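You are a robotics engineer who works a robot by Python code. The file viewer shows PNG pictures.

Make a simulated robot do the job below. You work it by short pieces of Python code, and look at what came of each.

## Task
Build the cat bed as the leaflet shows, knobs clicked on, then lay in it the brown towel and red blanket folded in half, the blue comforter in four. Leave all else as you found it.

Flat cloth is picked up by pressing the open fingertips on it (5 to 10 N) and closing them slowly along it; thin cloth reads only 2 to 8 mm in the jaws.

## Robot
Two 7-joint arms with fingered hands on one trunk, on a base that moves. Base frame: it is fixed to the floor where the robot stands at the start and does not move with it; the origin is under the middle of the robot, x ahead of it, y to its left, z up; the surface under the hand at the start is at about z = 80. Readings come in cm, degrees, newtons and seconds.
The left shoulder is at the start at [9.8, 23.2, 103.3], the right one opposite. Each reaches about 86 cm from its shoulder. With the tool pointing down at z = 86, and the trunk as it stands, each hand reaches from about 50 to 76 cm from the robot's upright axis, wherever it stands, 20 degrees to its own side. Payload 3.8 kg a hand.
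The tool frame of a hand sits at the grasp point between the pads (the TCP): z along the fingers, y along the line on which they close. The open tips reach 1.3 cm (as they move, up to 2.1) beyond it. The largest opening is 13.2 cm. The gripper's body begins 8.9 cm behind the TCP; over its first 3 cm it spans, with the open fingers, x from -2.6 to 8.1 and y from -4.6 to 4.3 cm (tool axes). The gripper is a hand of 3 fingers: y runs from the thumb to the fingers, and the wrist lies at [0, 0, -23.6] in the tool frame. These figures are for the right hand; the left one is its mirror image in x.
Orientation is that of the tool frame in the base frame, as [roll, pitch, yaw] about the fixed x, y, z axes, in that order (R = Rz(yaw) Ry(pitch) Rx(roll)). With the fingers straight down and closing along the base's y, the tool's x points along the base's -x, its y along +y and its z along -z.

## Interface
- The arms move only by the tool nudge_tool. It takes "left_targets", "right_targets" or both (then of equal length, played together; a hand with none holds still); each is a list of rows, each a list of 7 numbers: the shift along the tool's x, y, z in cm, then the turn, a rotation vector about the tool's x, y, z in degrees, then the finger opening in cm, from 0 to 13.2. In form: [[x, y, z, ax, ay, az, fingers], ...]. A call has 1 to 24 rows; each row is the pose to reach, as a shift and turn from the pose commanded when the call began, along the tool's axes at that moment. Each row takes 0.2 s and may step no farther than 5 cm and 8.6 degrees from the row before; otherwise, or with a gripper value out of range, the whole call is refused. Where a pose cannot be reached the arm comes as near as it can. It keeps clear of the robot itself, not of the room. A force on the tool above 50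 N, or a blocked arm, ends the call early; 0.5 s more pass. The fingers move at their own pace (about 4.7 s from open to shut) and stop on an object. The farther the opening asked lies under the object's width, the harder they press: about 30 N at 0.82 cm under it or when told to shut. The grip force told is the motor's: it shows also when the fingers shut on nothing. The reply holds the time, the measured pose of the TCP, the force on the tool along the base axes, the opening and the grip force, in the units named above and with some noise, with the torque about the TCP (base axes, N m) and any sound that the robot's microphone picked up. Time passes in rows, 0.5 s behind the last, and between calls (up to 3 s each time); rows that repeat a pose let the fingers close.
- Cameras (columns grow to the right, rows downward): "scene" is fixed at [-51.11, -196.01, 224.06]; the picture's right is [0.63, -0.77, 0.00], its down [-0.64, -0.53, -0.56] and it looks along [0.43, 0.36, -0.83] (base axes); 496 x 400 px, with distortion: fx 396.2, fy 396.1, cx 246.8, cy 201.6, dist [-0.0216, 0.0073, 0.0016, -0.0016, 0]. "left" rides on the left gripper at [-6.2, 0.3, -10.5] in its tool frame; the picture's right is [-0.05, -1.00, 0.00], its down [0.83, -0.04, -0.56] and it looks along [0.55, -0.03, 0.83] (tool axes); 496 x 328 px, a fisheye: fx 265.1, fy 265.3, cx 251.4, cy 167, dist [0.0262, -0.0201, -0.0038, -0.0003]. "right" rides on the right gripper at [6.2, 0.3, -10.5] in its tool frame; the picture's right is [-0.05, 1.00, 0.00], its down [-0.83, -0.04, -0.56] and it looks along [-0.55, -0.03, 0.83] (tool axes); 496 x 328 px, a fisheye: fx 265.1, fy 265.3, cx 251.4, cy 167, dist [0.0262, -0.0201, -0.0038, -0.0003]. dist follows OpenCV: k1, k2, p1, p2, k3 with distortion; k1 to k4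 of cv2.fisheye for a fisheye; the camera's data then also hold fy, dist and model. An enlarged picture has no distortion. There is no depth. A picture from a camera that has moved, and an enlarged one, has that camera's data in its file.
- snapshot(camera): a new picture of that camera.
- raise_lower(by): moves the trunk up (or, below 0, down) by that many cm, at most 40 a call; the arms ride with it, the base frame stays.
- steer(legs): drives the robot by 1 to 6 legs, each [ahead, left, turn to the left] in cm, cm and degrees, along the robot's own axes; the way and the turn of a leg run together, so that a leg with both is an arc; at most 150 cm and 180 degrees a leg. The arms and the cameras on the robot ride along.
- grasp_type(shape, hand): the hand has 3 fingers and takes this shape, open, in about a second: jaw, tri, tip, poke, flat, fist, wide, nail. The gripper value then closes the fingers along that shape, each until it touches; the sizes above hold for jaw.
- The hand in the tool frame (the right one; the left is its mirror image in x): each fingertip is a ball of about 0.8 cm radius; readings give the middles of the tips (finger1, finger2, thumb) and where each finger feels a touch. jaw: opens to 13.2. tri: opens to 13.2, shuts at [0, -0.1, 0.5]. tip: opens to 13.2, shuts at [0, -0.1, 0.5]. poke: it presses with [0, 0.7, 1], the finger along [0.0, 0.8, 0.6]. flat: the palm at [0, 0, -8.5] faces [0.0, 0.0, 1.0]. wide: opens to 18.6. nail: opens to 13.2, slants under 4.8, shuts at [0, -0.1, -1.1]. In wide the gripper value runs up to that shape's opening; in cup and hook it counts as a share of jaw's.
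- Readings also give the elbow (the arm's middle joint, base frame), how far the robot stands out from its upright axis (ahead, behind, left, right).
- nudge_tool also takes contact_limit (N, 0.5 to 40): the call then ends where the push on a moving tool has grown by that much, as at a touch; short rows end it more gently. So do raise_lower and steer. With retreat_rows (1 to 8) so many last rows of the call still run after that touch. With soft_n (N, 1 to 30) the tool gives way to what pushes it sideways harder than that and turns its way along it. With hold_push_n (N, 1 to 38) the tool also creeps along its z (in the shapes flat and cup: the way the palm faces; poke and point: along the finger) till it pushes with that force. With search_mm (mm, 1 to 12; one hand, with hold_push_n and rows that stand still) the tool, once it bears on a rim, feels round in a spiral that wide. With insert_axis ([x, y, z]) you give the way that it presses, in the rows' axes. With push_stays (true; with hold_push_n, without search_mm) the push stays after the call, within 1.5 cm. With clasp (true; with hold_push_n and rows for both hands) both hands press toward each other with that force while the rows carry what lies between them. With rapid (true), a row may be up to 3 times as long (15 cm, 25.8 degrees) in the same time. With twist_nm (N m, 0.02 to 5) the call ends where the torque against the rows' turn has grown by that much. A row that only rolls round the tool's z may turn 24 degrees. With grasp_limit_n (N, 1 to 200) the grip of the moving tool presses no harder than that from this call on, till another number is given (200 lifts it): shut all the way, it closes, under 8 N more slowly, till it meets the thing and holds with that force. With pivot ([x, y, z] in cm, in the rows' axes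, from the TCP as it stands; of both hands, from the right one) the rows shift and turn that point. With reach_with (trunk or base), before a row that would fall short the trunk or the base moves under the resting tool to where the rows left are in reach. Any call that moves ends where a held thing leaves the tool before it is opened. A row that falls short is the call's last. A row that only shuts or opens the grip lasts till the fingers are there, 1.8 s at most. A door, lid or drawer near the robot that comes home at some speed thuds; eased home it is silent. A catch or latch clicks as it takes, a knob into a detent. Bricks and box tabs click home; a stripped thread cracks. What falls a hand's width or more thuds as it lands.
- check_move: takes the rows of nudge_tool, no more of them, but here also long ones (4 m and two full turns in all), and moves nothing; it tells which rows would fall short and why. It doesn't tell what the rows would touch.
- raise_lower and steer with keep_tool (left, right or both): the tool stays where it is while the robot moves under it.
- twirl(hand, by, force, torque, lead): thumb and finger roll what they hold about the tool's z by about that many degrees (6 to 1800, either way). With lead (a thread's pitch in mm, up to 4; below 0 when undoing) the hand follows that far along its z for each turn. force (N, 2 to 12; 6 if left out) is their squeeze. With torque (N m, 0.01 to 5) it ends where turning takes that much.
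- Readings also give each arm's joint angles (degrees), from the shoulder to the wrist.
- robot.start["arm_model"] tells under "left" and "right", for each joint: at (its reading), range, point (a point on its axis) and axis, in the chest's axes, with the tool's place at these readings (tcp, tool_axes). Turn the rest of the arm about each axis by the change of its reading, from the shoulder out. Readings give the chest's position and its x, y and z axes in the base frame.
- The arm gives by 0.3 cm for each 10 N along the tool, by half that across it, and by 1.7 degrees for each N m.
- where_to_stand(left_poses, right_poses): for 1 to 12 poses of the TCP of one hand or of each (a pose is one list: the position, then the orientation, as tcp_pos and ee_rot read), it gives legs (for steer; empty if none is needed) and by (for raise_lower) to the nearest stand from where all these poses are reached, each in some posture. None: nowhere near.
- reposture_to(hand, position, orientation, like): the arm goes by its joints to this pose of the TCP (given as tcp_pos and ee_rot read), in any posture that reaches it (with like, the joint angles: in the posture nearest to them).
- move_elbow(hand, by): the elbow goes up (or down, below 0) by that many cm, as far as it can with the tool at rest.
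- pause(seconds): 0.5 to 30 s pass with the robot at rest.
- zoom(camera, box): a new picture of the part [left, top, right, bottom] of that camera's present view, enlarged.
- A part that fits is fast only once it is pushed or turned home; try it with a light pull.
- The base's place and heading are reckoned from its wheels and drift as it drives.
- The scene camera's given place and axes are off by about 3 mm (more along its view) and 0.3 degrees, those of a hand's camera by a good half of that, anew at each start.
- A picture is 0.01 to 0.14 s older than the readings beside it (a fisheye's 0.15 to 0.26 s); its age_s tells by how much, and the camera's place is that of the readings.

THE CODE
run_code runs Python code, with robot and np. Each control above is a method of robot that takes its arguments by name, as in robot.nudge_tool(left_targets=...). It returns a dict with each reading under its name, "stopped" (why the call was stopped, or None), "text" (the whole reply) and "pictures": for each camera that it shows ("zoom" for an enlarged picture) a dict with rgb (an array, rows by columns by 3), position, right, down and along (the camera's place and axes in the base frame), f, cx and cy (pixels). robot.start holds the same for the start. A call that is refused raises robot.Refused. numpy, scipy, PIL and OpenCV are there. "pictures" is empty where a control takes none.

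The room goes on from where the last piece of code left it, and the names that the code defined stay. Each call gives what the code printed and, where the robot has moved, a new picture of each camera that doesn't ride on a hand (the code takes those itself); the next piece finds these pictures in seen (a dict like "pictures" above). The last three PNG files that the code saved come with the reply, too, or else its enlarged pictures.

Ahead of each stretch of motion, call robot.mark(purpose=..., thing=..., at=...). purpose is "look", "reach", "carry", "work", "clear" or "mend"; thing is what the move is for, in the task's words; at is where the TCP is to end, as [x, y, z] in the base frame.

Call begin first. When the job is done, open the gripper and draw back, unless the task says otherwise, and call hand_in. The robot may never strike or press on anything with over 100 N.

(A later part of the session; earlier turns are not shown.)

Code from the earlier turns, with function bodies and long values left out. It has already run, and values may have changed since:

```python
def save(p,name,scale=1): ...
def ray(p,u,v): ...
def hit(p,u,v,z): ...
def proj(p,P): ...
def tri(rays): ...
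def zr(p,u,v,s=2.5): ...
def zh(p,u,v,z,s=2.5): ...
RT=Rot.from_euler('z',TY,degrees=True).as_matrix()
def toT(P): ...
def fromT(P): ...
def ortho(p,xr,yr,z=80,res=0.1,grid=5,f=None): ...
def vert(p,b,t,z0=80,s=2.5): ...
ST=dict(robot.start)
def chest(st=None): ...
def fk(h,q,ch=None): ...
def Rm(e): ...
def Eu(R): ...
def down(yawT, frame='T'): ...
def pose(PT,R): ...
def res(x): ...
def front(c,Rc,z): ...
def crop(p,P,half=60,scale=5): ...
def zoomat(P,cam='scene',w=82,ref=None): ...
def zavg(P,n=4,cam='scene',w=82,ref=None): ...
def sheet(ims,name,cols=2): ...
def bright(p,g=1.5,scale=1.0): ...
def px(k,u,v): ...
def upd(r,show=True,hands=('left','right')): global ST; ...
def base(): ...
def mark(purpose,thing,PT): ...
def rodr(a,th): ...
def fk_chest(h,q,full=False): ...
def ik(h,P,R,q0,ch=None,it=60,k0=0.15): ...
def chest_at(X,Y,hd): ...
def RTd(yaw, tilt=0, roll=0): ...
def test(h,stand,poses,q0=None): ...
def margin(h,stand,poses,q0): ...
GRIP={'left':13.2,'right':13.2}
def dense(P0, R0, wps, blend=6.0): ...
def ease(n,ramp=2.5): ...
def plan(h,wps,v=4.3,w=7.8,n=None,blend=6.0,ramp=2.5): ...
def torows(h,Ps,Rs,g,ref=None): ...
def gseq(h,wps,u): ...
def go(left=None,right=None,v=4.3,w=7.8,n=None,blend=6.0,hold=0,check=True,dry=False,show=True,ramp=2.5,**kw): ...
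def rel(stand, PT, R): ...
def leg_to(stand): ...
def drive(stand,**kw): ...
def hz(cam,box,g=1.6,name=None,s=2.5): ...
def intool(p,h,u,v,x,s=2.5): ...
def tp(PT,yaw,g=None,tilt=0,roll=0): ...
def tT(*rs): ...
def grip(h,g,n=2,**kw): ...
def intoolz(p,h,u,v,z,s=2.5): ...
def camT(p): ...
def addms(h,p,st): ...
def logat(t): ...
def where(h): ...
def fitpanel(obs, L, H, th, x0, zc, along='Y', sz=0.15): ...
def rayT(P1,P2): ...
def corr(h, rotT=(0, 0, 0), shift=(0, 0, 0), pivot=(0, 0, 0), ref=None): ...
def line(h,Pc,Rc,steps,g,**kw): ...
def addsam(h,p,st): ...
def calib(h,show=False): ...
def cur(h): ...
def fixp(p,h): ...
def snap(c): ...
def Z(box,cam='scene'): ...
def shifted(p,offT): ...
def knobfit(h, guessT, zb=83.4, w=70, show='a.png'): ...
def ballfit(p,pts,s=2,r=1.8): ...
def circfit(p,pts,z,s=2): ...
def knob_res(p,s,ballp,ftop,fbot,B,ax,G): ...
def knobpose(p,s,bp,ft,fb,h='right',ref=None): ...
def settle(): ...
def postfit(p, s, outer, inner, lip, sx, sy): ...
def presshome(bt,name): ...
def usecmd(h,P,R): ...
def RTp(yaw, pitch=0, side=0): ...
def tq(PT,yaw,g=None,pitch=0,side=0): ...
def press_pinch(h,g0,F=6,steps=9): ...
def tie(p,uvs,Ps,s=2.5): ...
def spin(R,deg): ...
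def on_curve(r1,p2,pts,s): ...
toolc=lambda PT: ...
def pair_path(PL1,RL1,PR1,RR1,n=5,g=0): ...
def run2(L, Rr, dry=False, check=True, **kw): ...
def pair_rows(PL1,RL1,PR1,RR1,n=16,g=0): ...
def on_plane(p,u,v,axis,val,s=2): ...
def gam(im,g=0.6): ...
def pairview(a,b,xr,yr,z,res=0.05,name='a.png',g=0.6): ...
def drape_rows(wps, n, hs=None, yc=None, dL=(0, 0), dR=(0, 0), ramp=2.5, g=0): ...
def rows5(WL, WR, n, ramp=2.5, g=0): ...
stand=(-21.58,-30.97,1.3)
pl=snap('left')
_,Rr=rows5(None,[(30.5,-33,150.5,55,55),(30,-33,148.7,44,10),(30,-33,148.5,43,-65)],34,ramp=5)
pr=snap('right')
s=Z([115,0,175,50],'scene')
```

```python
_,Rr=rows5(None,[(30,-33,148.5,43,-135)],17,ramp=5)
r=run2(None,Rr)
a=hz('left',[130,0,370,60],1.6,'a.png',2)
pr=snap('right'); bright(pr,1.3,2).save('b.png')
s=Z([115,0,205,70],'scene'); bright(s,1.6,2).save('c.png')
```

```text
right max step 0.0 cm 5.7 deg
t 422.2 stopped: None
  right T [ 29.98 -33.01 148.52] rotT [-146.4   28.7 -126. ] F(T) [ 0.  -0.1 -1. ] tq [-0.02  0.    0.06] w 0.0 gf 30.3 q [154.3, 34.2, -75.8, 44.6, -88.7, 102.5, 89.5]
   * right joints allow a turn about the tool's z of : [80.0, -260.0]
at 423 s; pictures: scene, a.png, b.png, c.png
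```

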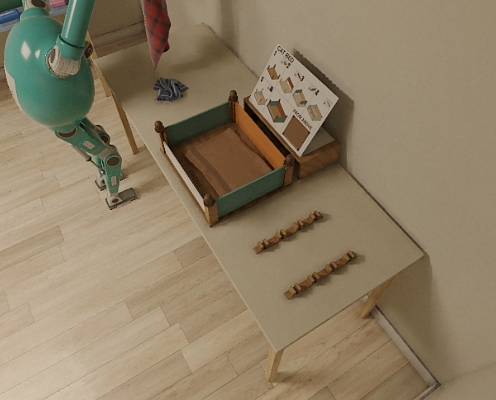

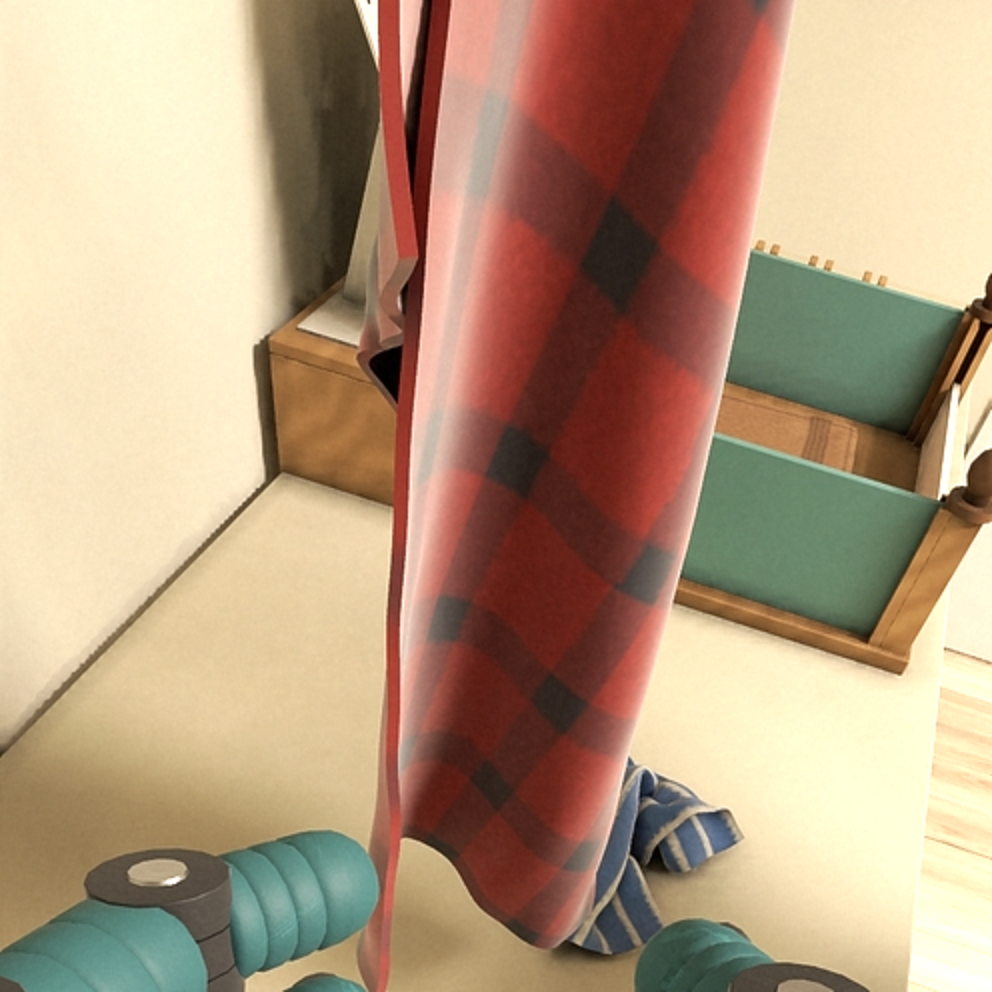

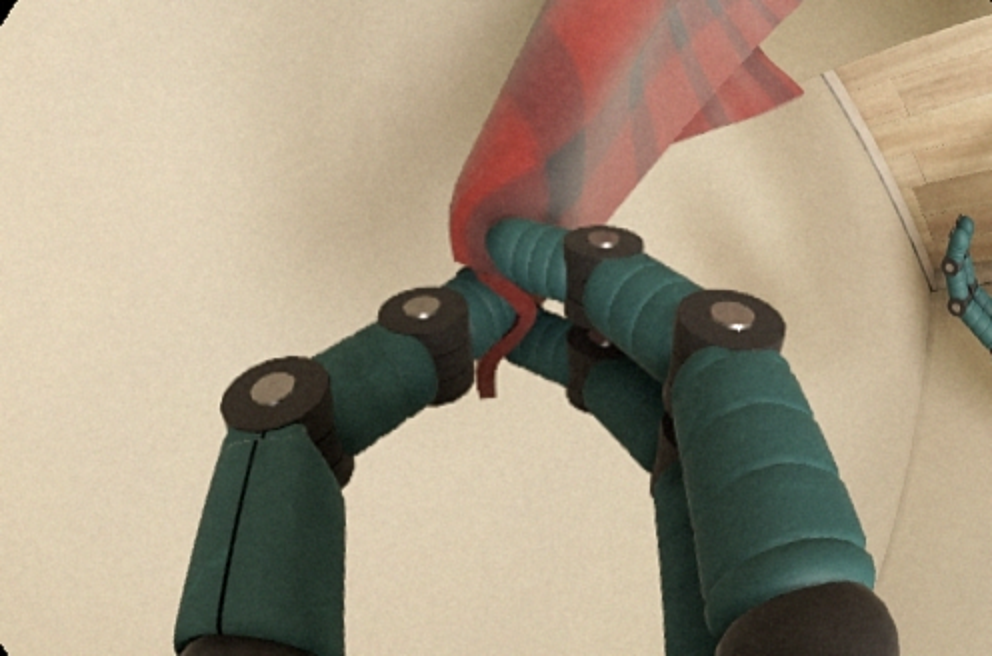

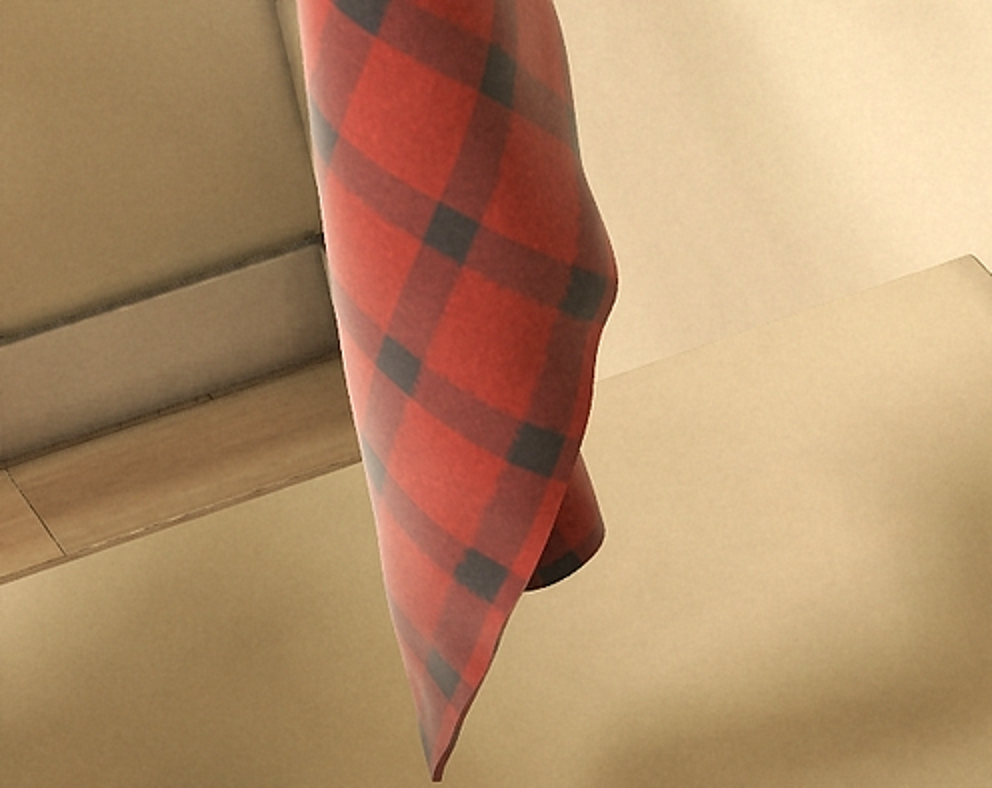

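```python
a=hz('left',[170,0,310,20],1.6,'a.png',2)
b=hz('right',[300,0,440,60],1.4,'b.png',2)
a2=hz('left',[100,0,400,2],1.6,'c.png',2)
```

```text
at 427 s; pictures: a.png, b.png, c.png
```

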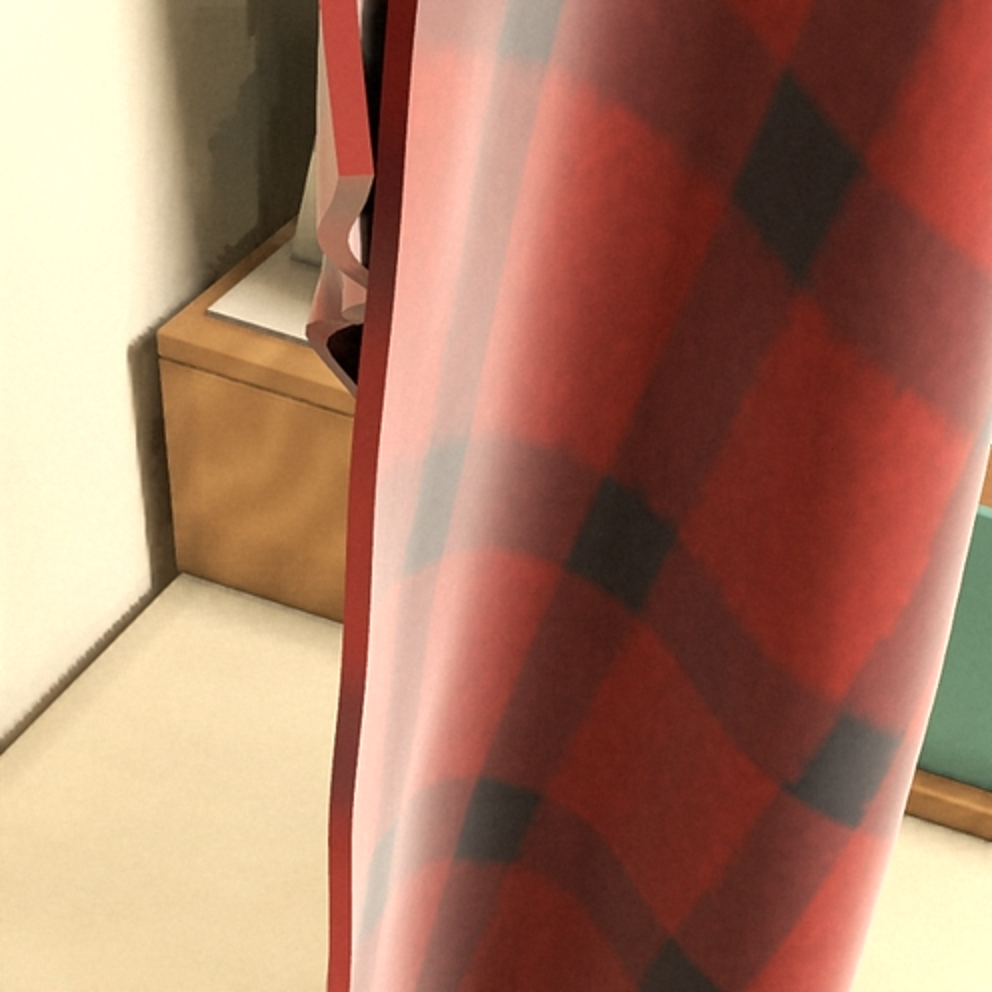

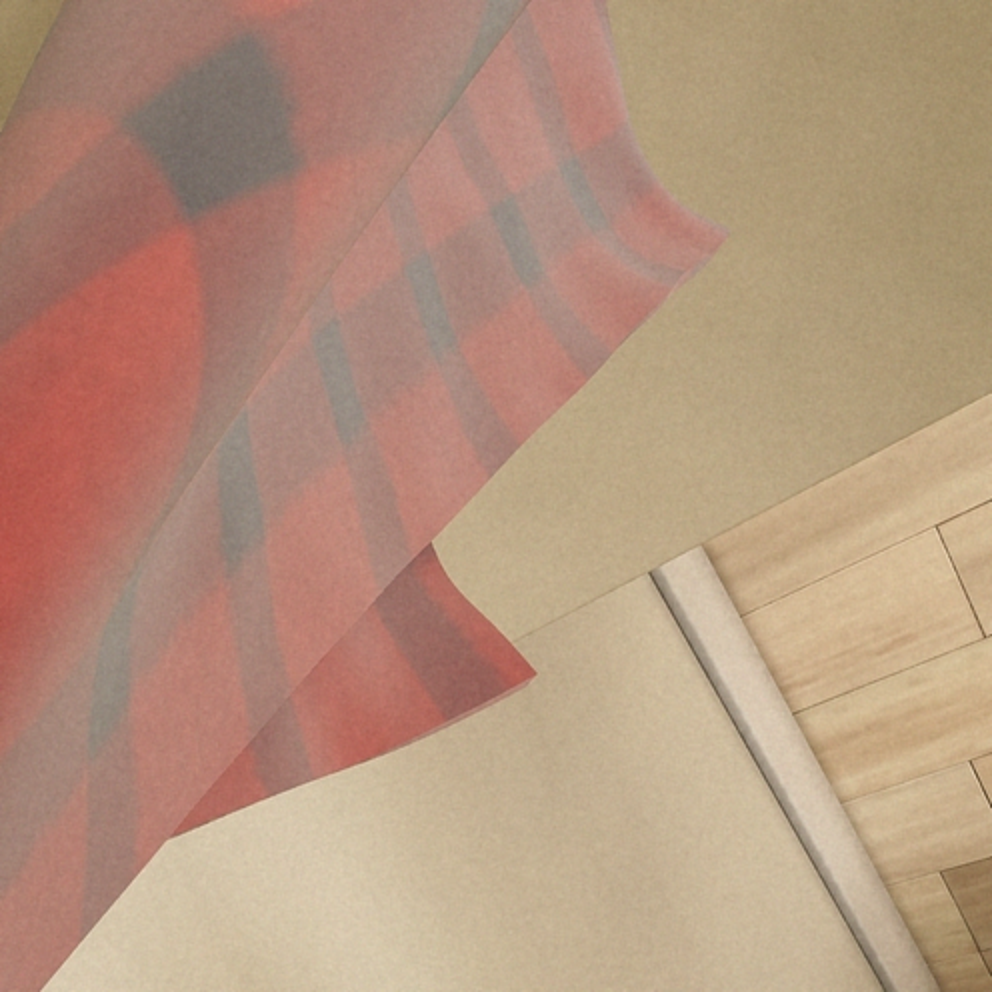

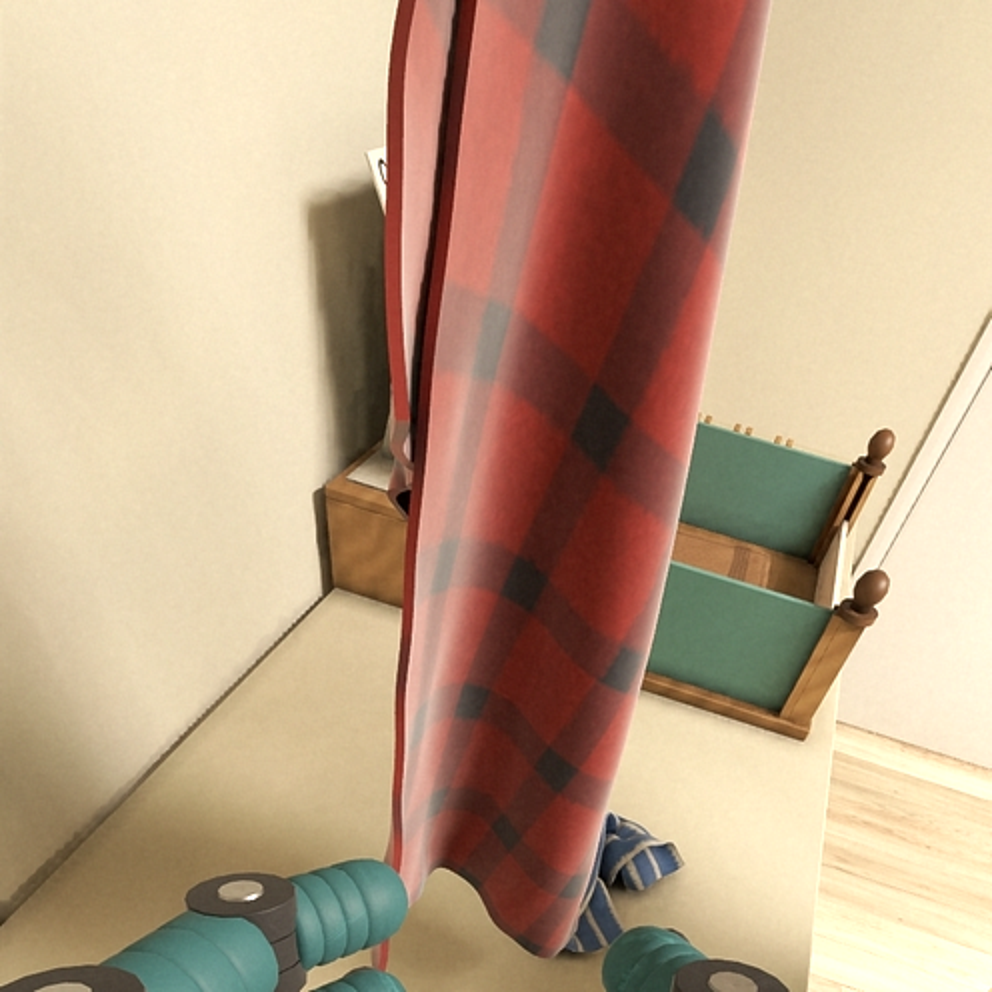

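```python
C2,er=tT(zr(a,355,176,2),zr(b,535,676,2)); print('C2',C2,er)
hem=[(535,676),(440,730),(380,757),(280,795),(172,838)]
for uv in [(348,100),(340,5)]: print('hem',on_curve(zr(a,*uv,2),b,hem,2))
for uv in [(396,300),(394,200),(396,80)]: print('hem2',on_curve(zr(a2,*uv,2),b,hem,2))
lon=[(535,676),(480,615),(448,575),(432,542)]
for uv in [(338,215),(332,245),(360,278)]: print('bottom',on_curve(zr(a,*uv,2),b,lon,2))
oth=[(727,233),(680,287),(590,378),(490,478),(432,542),(290,695),(172,838),(45,990)]
for uv in [(400,5),(390,176),(375,330),(362,500)]: print('other edge',on_curve(zr(a,*uv,2),b,oth,2))
print(toT(np.array(a['position'])),toT(np.array(b['position'])))
```

```text
C2 [ 32.89 -21.99 124.14] [0.55, 0.55]
hem (array([ 32.87, -22.19, 124.68]), 0.34, array([535., 676.]))
hem (array([ 32.83, -22.42, 125.32]), 0.09, array([535., 676.]))
hem2 (array([ 33.08, -22.79, 126.15]), 0.01, array([509., 691.]))
hem2 (array([ 33.42, -23.55, 127.75]), 0.0, array([456., 721.]))
hem2 (array([ 33.74, -24.48, 129.47]), 0.01, array([397., 750.]))
bottom (array([ 34.26, -25.27, 122.38]), 0.3, array([432., 542.]))
bottom (array([ 34.36, -25.17, 122.07]), 0.35, array([432., 542.]))
bottom (array([ 34.16, -25.15, 121.9 ]), 0.61, array([433., 543.]))
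other edge (array([ 33.39, -26.02, 124.42]), 0.01, array([440., 533.]))
other edge (array([ 33.36, -25.65, 122.73]), 0.0, array([470., 500.]))
other edge (array([ 33.4 , -25.24, 121.03]), 0.01, array([497., 471.]))
other edge (array([ 33.34, -24.71, 118.93]), 0.02, array([535., 433.]))
[ 22.99   0.88 131.93] [ 19.5  -37.18 153.09]
at 427 s; pictures: none, as the robot has not moved
```

```python
def frameT(z,x):
    z=np.array(z,float); z/=np.linalg.norm(z); x=np.array(x,float); x-=z*(x@z); x/=np.linalg.norm(x); return RT@np.stack([x,np.cross(z,x),z],1)
RC=frameT([0.27,-0.84,-0.47],[-0.15,0.42,-0.89]); print((RT.T@RC).T.round(2))
PC=np.array([33.6,-23.8,125.5]); zC=(RT.T@RC)[:,2]
mark('reach','red blanket second corner',PC)
r=go(left=[(fromT(PC-9*zC),RC,3.2),(fromT(PC-4.2*zC),RC,3.2)],v=2.5,w=5)
a3=hz('left',[160,50,350,240],1.6,'a.png',2)
b3=hz('right',[340,0,470,110],1.4,'b.png',2)
P,R=cur('left'); tips=[P+R@np.array(t) for t in ST['left_fingertips']]; print([toT(t) for t in tips]); print((proj(b3,np.array(tips))*2).round(0))
```

```text
[[-0.16  0.44 -0.88]
 [ 0.95  0.31 -0.01]
 [ 0.27 -0.84 -0.47]]
t 429.8 stopped: None
  left T [ 32.51 -20.25 127.47] rotT [-178.3   61.9  109.8] F(T) [-2.3 -2.  -2.3] tq [-0.17 -0.3   0.43] w 3.07 gf 0.0 q [102.7, 72.4, -57.1, 87.6, -44.8, 58.7, -122.5]
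   * left joints allow a turn about the tool's z of : [60.0, -340.0]
[array([ 35.21, -20.56, 128.19]), array([ 34.76, -19.42, 126.15]), array([ 30.22, -21.35, 127.23])]
[[211. 753.]
 [266. 724.]
 [410. 619.]]
at 430 s; pictures: scene, a.png, b.png
```

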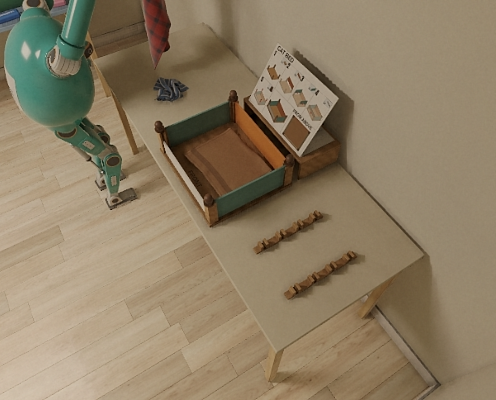

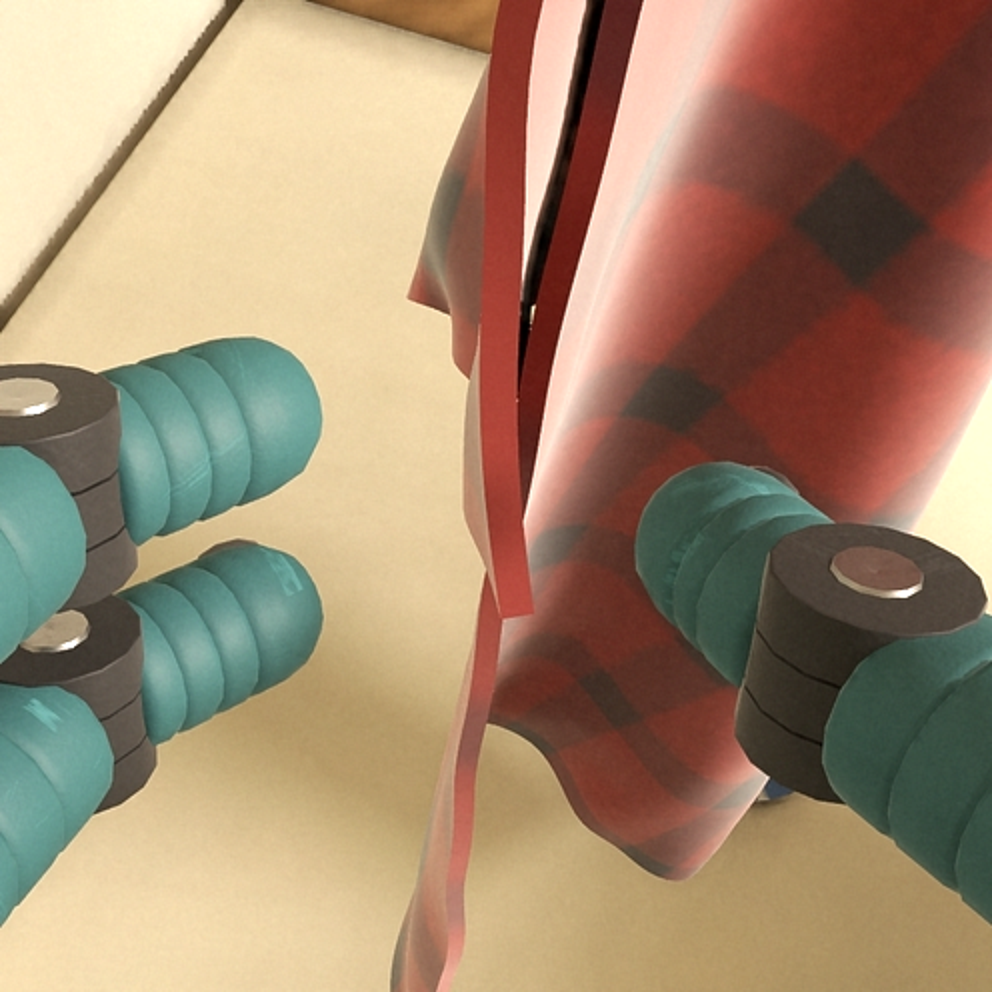

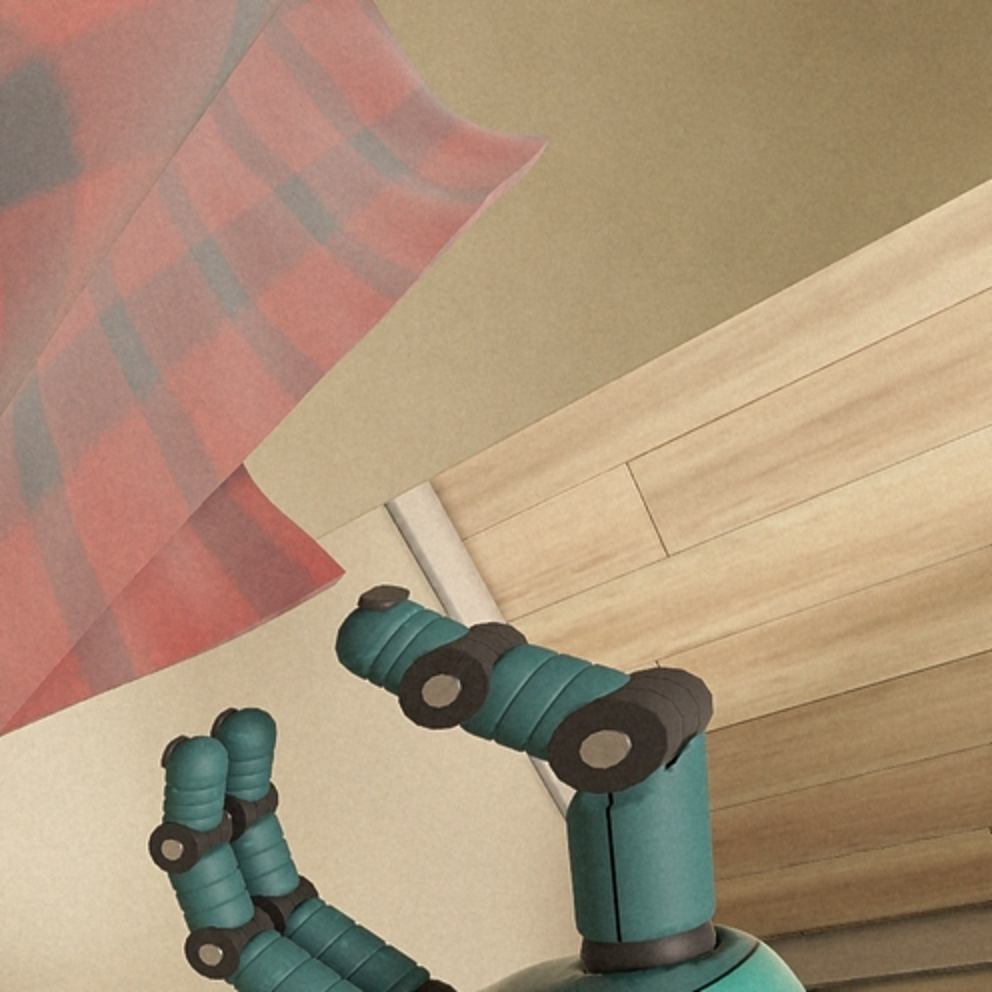

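```python
b4=tie(b3,[(196,765),(247,735),(372,642)],tips,2)
toolc=lambda PT:((fromT(PT)-P)@R).round(2)
q=tT(zr(a3,517,616,2),zr(b4,343,574,2)); print('C2',q,toolc(q[0]))
q=tT(zr(a3,517,616,2),zr(a,355,176,2)); print('C2 left only',q,toolc(q[0]))
hem=[(343,574),(270,615),(200,652),(100,692),(0,735)]
for uv in [(505,500),(499,400),(503,250),(512,60)]:
    q=on_curve(zr(a3,*uv,2),b4,hem,2); print('hem',q,toolc(q[0]))
oth=[(545,142),(480,210),(400,295),(310,388),(245,463),(130,588),(0,725)]
for uv in [(530,400),(555,300),(585,170),(620,10)]:
    q=on_curve(zr(a3,*uv,2),b4,oth,2); print('other',q,toolc(q[0]))
```

```text
tie [[-0.38  0.   -0.25]
 [-0.47  0.07 -0.23]
 [-0.74  0.04 -0.3 ]]
C2 (array([ 31.97, -21.54, 123.83]), [0.25, 0.25]) [ 2.72 -0.86  2.64]
C2 left only (array([ 32.19, -21.53, 124.06]), [0.0, 0.0]) [ 2.48 -0.65  2.58]
hem (array([ 32.71, -22.24, 125.41]), 0.0, array([275., 612.])) [ 0.9  -0.4   2.69]
hem (array([ 33.06, -22.8 , 126.49]), 0.01, array([241., 630.])) [-0.36 -0.26  2.75]
hem (array([ 33.41, -23.59, 127.97]), 0.01, array([197., 653.])) [-2.07 -0.19  2.8 ]
hem (array([ 33.78, -24.56, 129.53]), 0.01, array([145., 674.])) [-3.93 -0.16  2.99]
other (array([ 33.18, -25.19, 123.61]), 0.01, array([217., 493.])) [ 1.1  -0.85  6.14]
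other (array([ 33.14, -25.62, 125.26]), 0.02, array([193., 519.])) [-0.54 -1.05  5.71]
other (array([ 33.15, -26.06, 127.13]), 0.01, array([162., 554.])) [-2.38 -1.2   5.21]
other (array([ 33.14, -26.53, 128.99]), 0.0, array([130., 588.])) [-4.23 -1.38  4.73]
at 430 s; pictures: none, as the robot has not moved
```

```python
rows=[[0.1,-0.1,0.8,0,0,0,3.0],[0.25,-0.2,2.0,0,0,0,3.0],[0.35,-0.3,3.2,0,0,0,2.7],[0.4,-0.3,4.0,0,0,0,2.4],[0.4,-0.3,4.0,0,0,0,2.4],[0.4,-0.3,4.0,0,0,0,0],[0.4,-0.3,4.0,0,0,0,0]]
r=upd(robot.nudge_tool(left_targets=rows),True,('left',)); GRIP['left']=0
print(ST['left_fingertips'])
a3=hz('left',[160,50,350,240],1.6,'a.png',2)
b3=hz('right',[320,0,450,110],1.4,'b.png',2)
```

```text
t 433.5 stopped: None
  left T [ 33.17 -23.53 125.23] rotT [-178.2   61.9  109.9] F(T) [-2.3 -2.3 -2.4] tq [-0.16 -0.29  0.45] w 0.0 gf 30.1 q [102.1, 69.0, -58.6, 89.4, -48.2, 54.0, -120.2]
   * left_mean force : [-2.82, -1.38, -2.39]
   * right_mean force : [-0.12, -0.17, -1.04]
   * left joints allow a turn about the tool's z of : [60.0, -350.0]
[[-1.21, 0.47, 0.66], [1.23, 0.58, 0.63], [-0.05, -1.14, 0.52]]
at 434 s; pictures: scene, a.png, b.png
```

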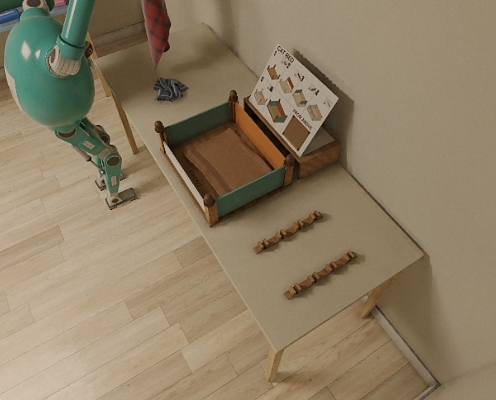

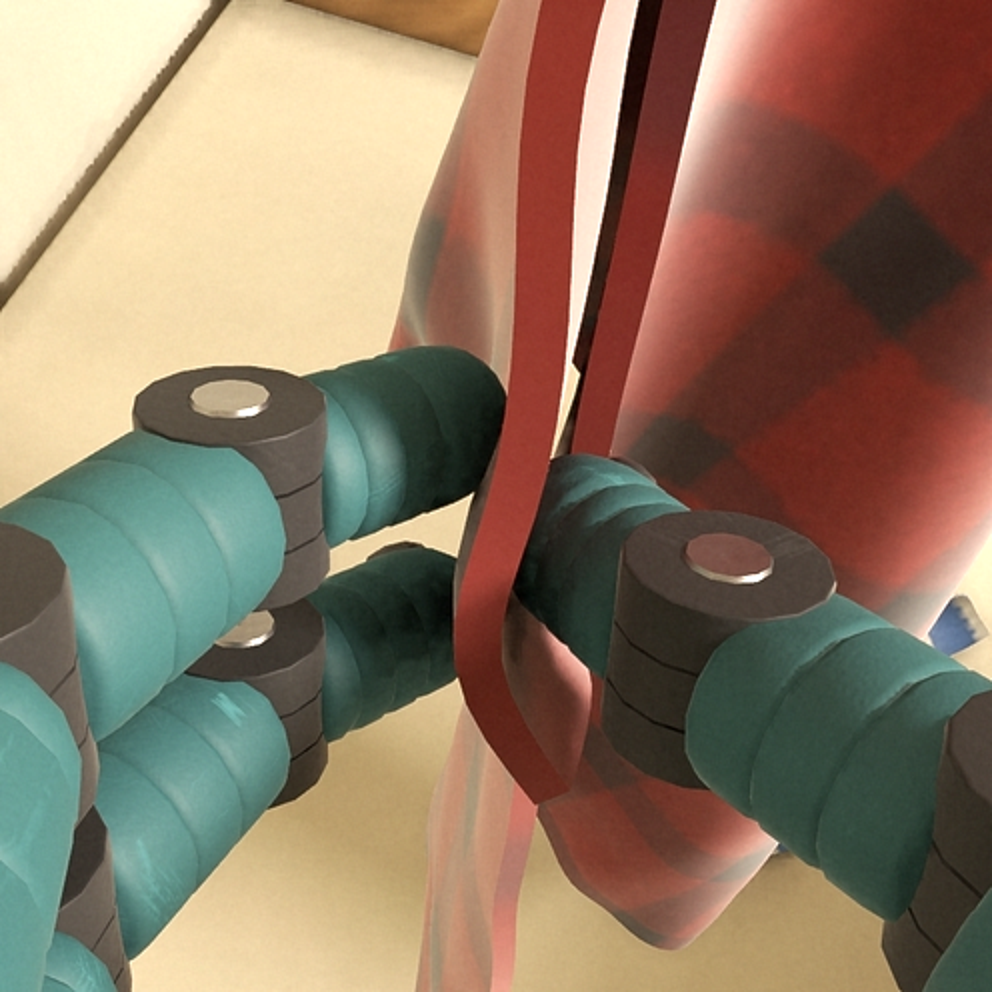

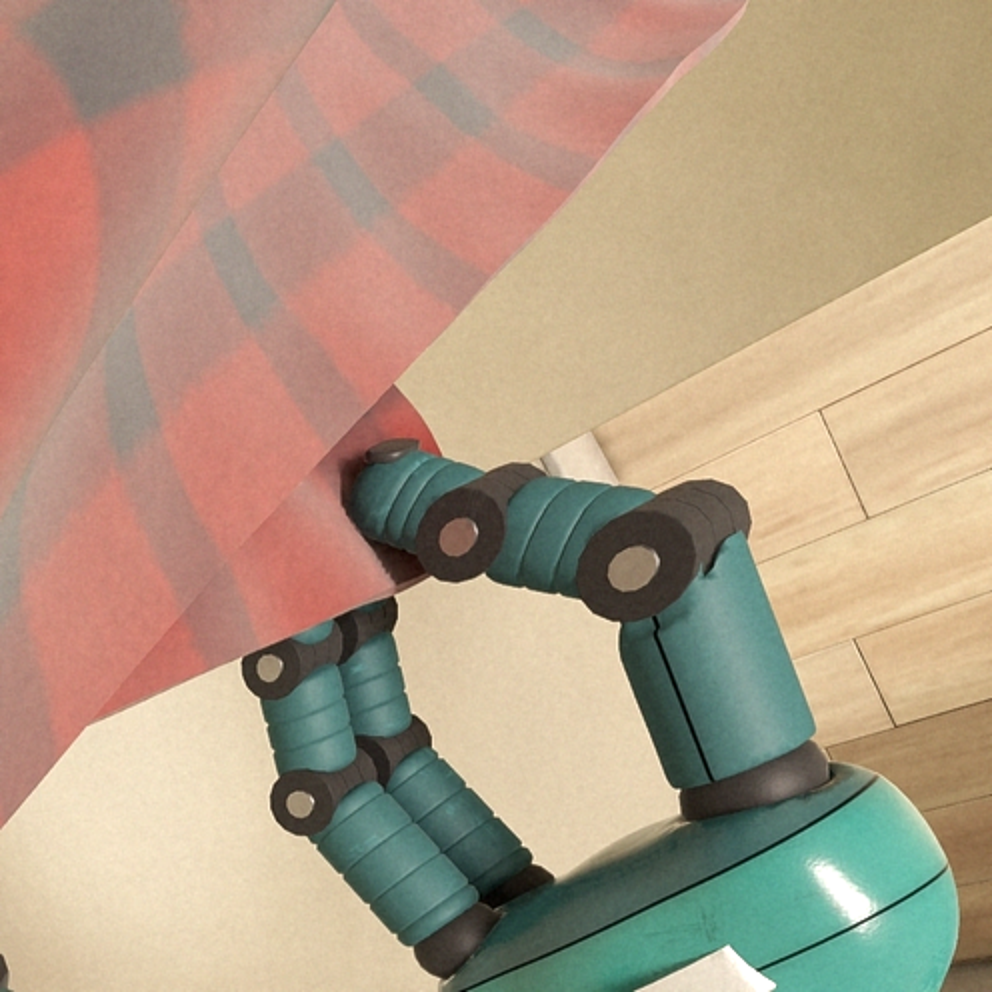

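```python
mark('work','red blanket (spread by its two corners)',[27,-17.5,154])
n=36
L,Rr=pair_rows([27,-17.5,154],RTp(90,78),[27,-44.5,154],RTp(90,78),n=n)
tt=np.clip(ease(n,2.5),0,1)
Rr=[(w[0],RTp(-135+225*t,43+35*t),0) for w,t in zip(Rr,tt)]
r=run2(L,Rr)
pl=snap('left'); pr=snap('right'); bright(pl,1.3,2).save('a.png'); bright(pr,1.3,2).save('b.png')
s=Z([100,0,220,100],'scene'); bright(s,1.3,2).save('c.png')
print(ST['left_fingertips'],ST['right_fingertips'])
```

```text
hands apart 25.3..27.0 rows 36
left max step 1.0 cm 2.7 deg
right max step 0.6 cm 6.7 deg
CHECK right hand would fall short: row 20, 21, 22, 23, 24 (row 20: joint 6, 7 at its end (1 is at the shoulder); short by 0.2 cm and 78.0 degrees; another posture of the arm reaches the last pose; with reach_with the robot looks for a place from which the rows are in reach)
left fingertips at the last pose, as now bent (base frame): [[63.9, -30.9, 154.3], [64.7, -28.7, 154.4], [63.9, -29.7, 152.9]]
right fingertips at the last pose, as now bent (base frame): [[55.8, -54.1, 154.3], [55.0, -56.4, 154.4], [55.0, -55.1, 153.5]]
Traceback (most recent call last):
  File "code162", line 6, in <module>
    r=run2(L,Rr)
  File "code118", line 18, in run2
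    raise RuntimeError('not in reach; nothing moved')
RuntimeError: not in reach; nothing moved
at 434 s; pictures: scene
```

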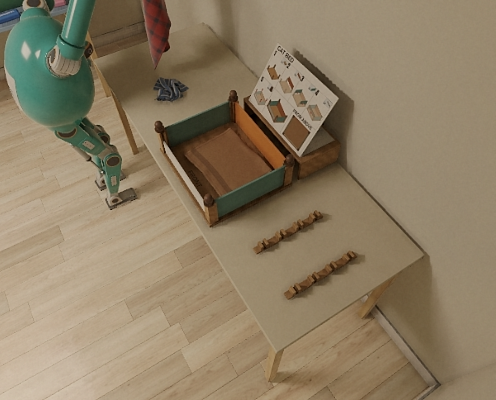

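```python
test('right',stand,[(str(i),toT(w[0]),w[1]) for i,w in enumerate(Rr) if i%7==0])
r=run2(L[:18],Rr[:18])
assert not r['stopped']
r=run2(L[18:],Rr[18:])
pl=snap('left'); pr=snap('right'); bright(pl,1.3,2).save('a.png'); bright(pr,1.3,2).save('b.png')
s=Z([100,0,220,100],'scene'); bright(s,1.3,2).save('c.png')
print(ST['left_fingertips'],ST['right_fingertips'])
```

```text
0          err 0.00 [156.  35. -80.  45. -85. 101.  88.] elbow [  1. -52. 146.]
  7          err 0.00 [156.  43. -77.  58. -90.  99.  47.] elbow [  1. -56. 146.]
  14         err 0.00 [154.  51. -72.  69. -97.  98.   4.] elbow [  1. -61. 145.]
  21         err 0.00 [ 152.   57.  -68.   80. -102.   97.  -40.] elbow [  1. -64. 144.]
  28         err 0.00 [ 149.   62.  -66.   89. -108.   95.  -83.] elbow [  1. -67. 143.]
  35         err 0.00 [ 147.   65.  -64.   96. -113.   93. -120.] elbow [  1. -69. 142.]
hands apart 25.3..26.2 rows 18
left max step 0.9 cm 2.7 deg
right max step 0.6 cm 6.7 deg
t 440.4 stopped: None
  left T [ 30.23 -18.72 138.2 ] rotT [131.5  32.7  84.6] F(T) [-1.9 -1.7 -2.3] tq [-0.06 -0.47  0.31] w 0.0 gf 30.0 q [130.7, 74.2, -66.1, 98.0, -80.5, 69.1, -108.2]
  right T [ 28.32 -40.45 152.75] rotT [-146.3  -53.6  -40.2] F(T) [-0.   0.1 -1.2] tq [0.03 0.02 0.07] w 0.0 gf 30.0 q [156.3, 53.9, -77.0, 73.3, -95.3, 94.7, -14.6]
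   * left joints allow a turn about the tool's z of : [60.0, -280.0]
   * right joints allow a turn about the tool's z of : [190.0, -150.0]
hands apart 26.2..27.0 rows 18
left max step 1.0 cm 2.7 deg
right max step 0.4 cm 6.7 deg
t 444.5 stopped: None
  left T [ 27.01 -17.52 153.96] rotT [101.9   0.3  90. ] F(T) [-1.9 -0.7 -2.3] tq [ 0.   -0.35  0.1 ] w 0.0 gf 30.8 q [152.4, 64.8, -73.4, 94.8, -108.8, 85.6, -117.8]
  right T [ 26.99 -44.52 153.96] rotT [101.8  -0.   90.2] F(T) [ 0.4 -0.2 -0.6] tq [0.04 0.03 0.08] w 0.0 gf 29.9 q [154.6, 67.8, -76.2, 96.6, -107.9, 86.2, -117.9]
   * left joints allow a turn about the tool's z of : [50.0, -310.0]
   * right joints allow a turn about the tool's z of : [310.0, -50.0]
[[-1.17, 0.42, 0.54], [1.18, 0.38, 0.63], [0.06, -0.75, 0.33]] [[1.23, 0.28, 0.46], [-1.16, 0.33, 0.33], [-0.01, -0.52, 0.13]]
at 445 s; pictures: scene, a.png, b.png, c.png
```

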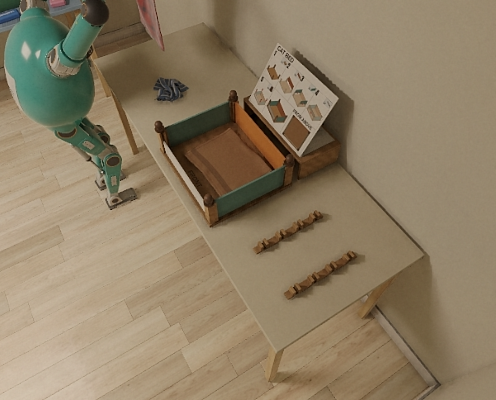

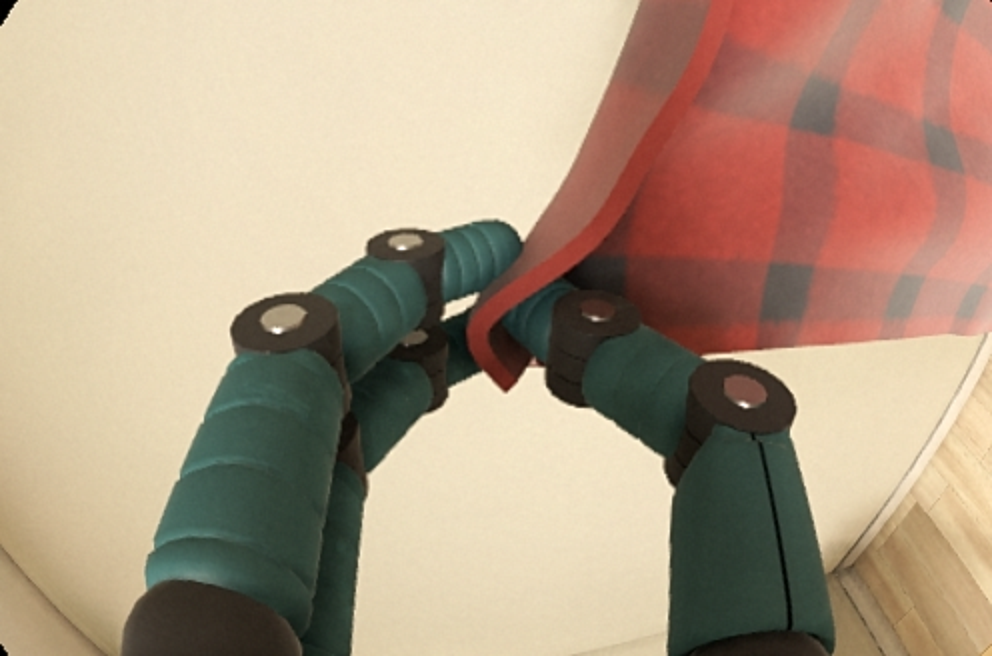

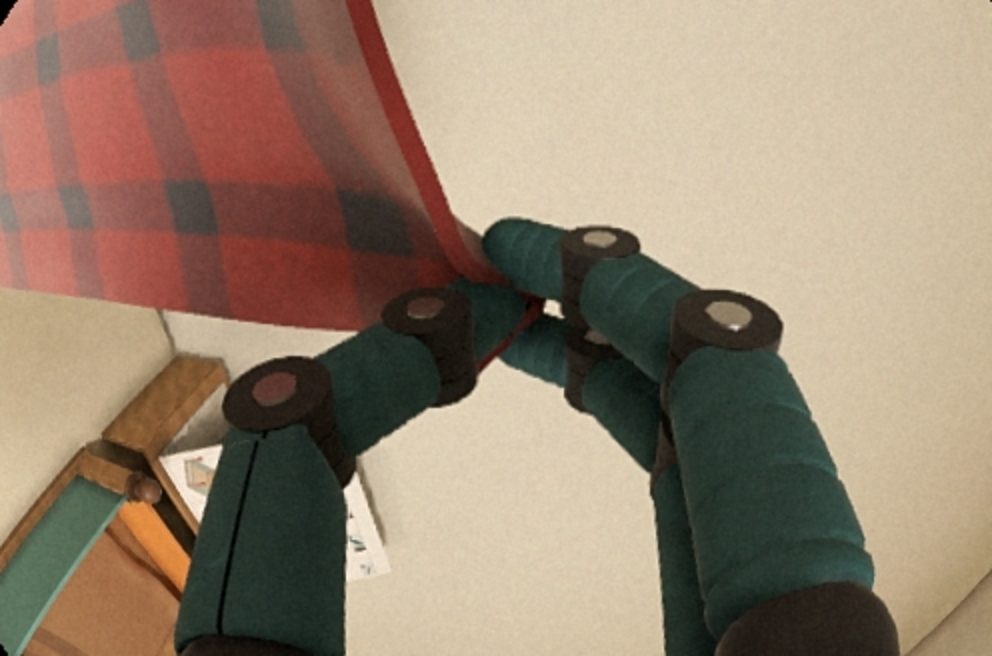

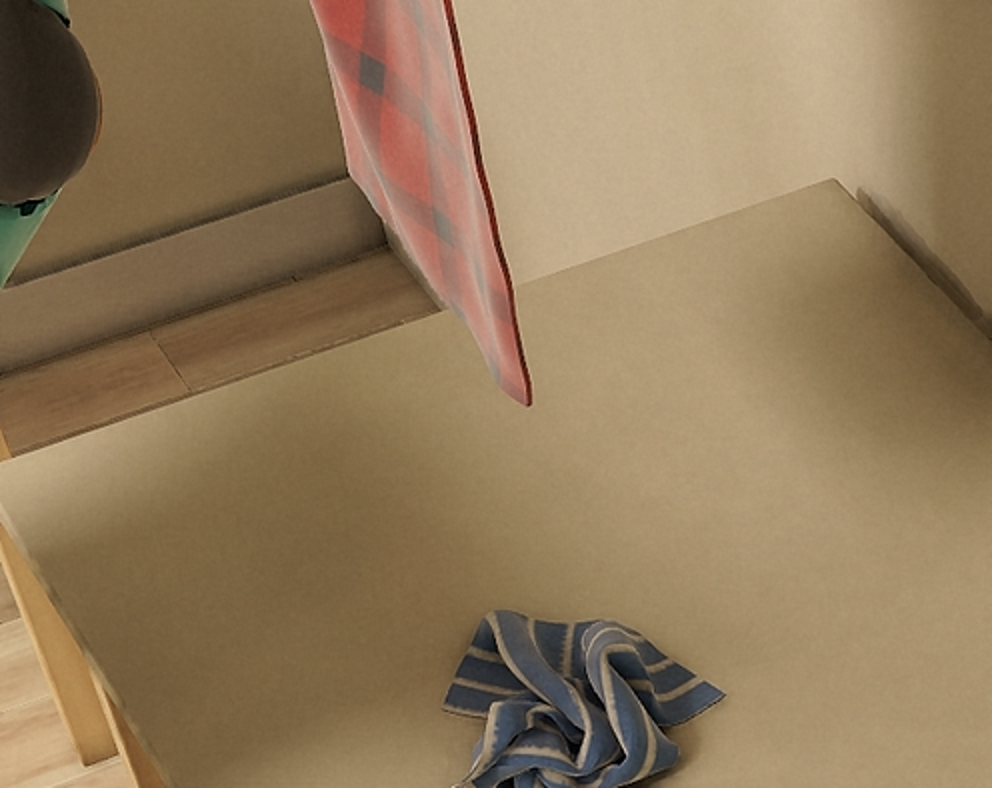

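```python
a=hz('left',[190,90,320,220],1.8,'a.png',2)
b=hz('right',[180,85,310,215],2.0,'b.png',2)
for Y in (-43,-45): print(on_plane(s,528,405,1,Y))
for Y in (-10,-12): print(on_plane(s,350,172,1,Y))
b2=hz('right',[60,0,300,4],1.4,'c.png',2)
```

```text
[ 28.  -43.  102.4]
[ 27.4 -45.  103.9]
[ 29.3 -10.  100.8]
[ 28.7 -12.  102. ]
at 446 s; pictures: a.png, b.png, c.png
```

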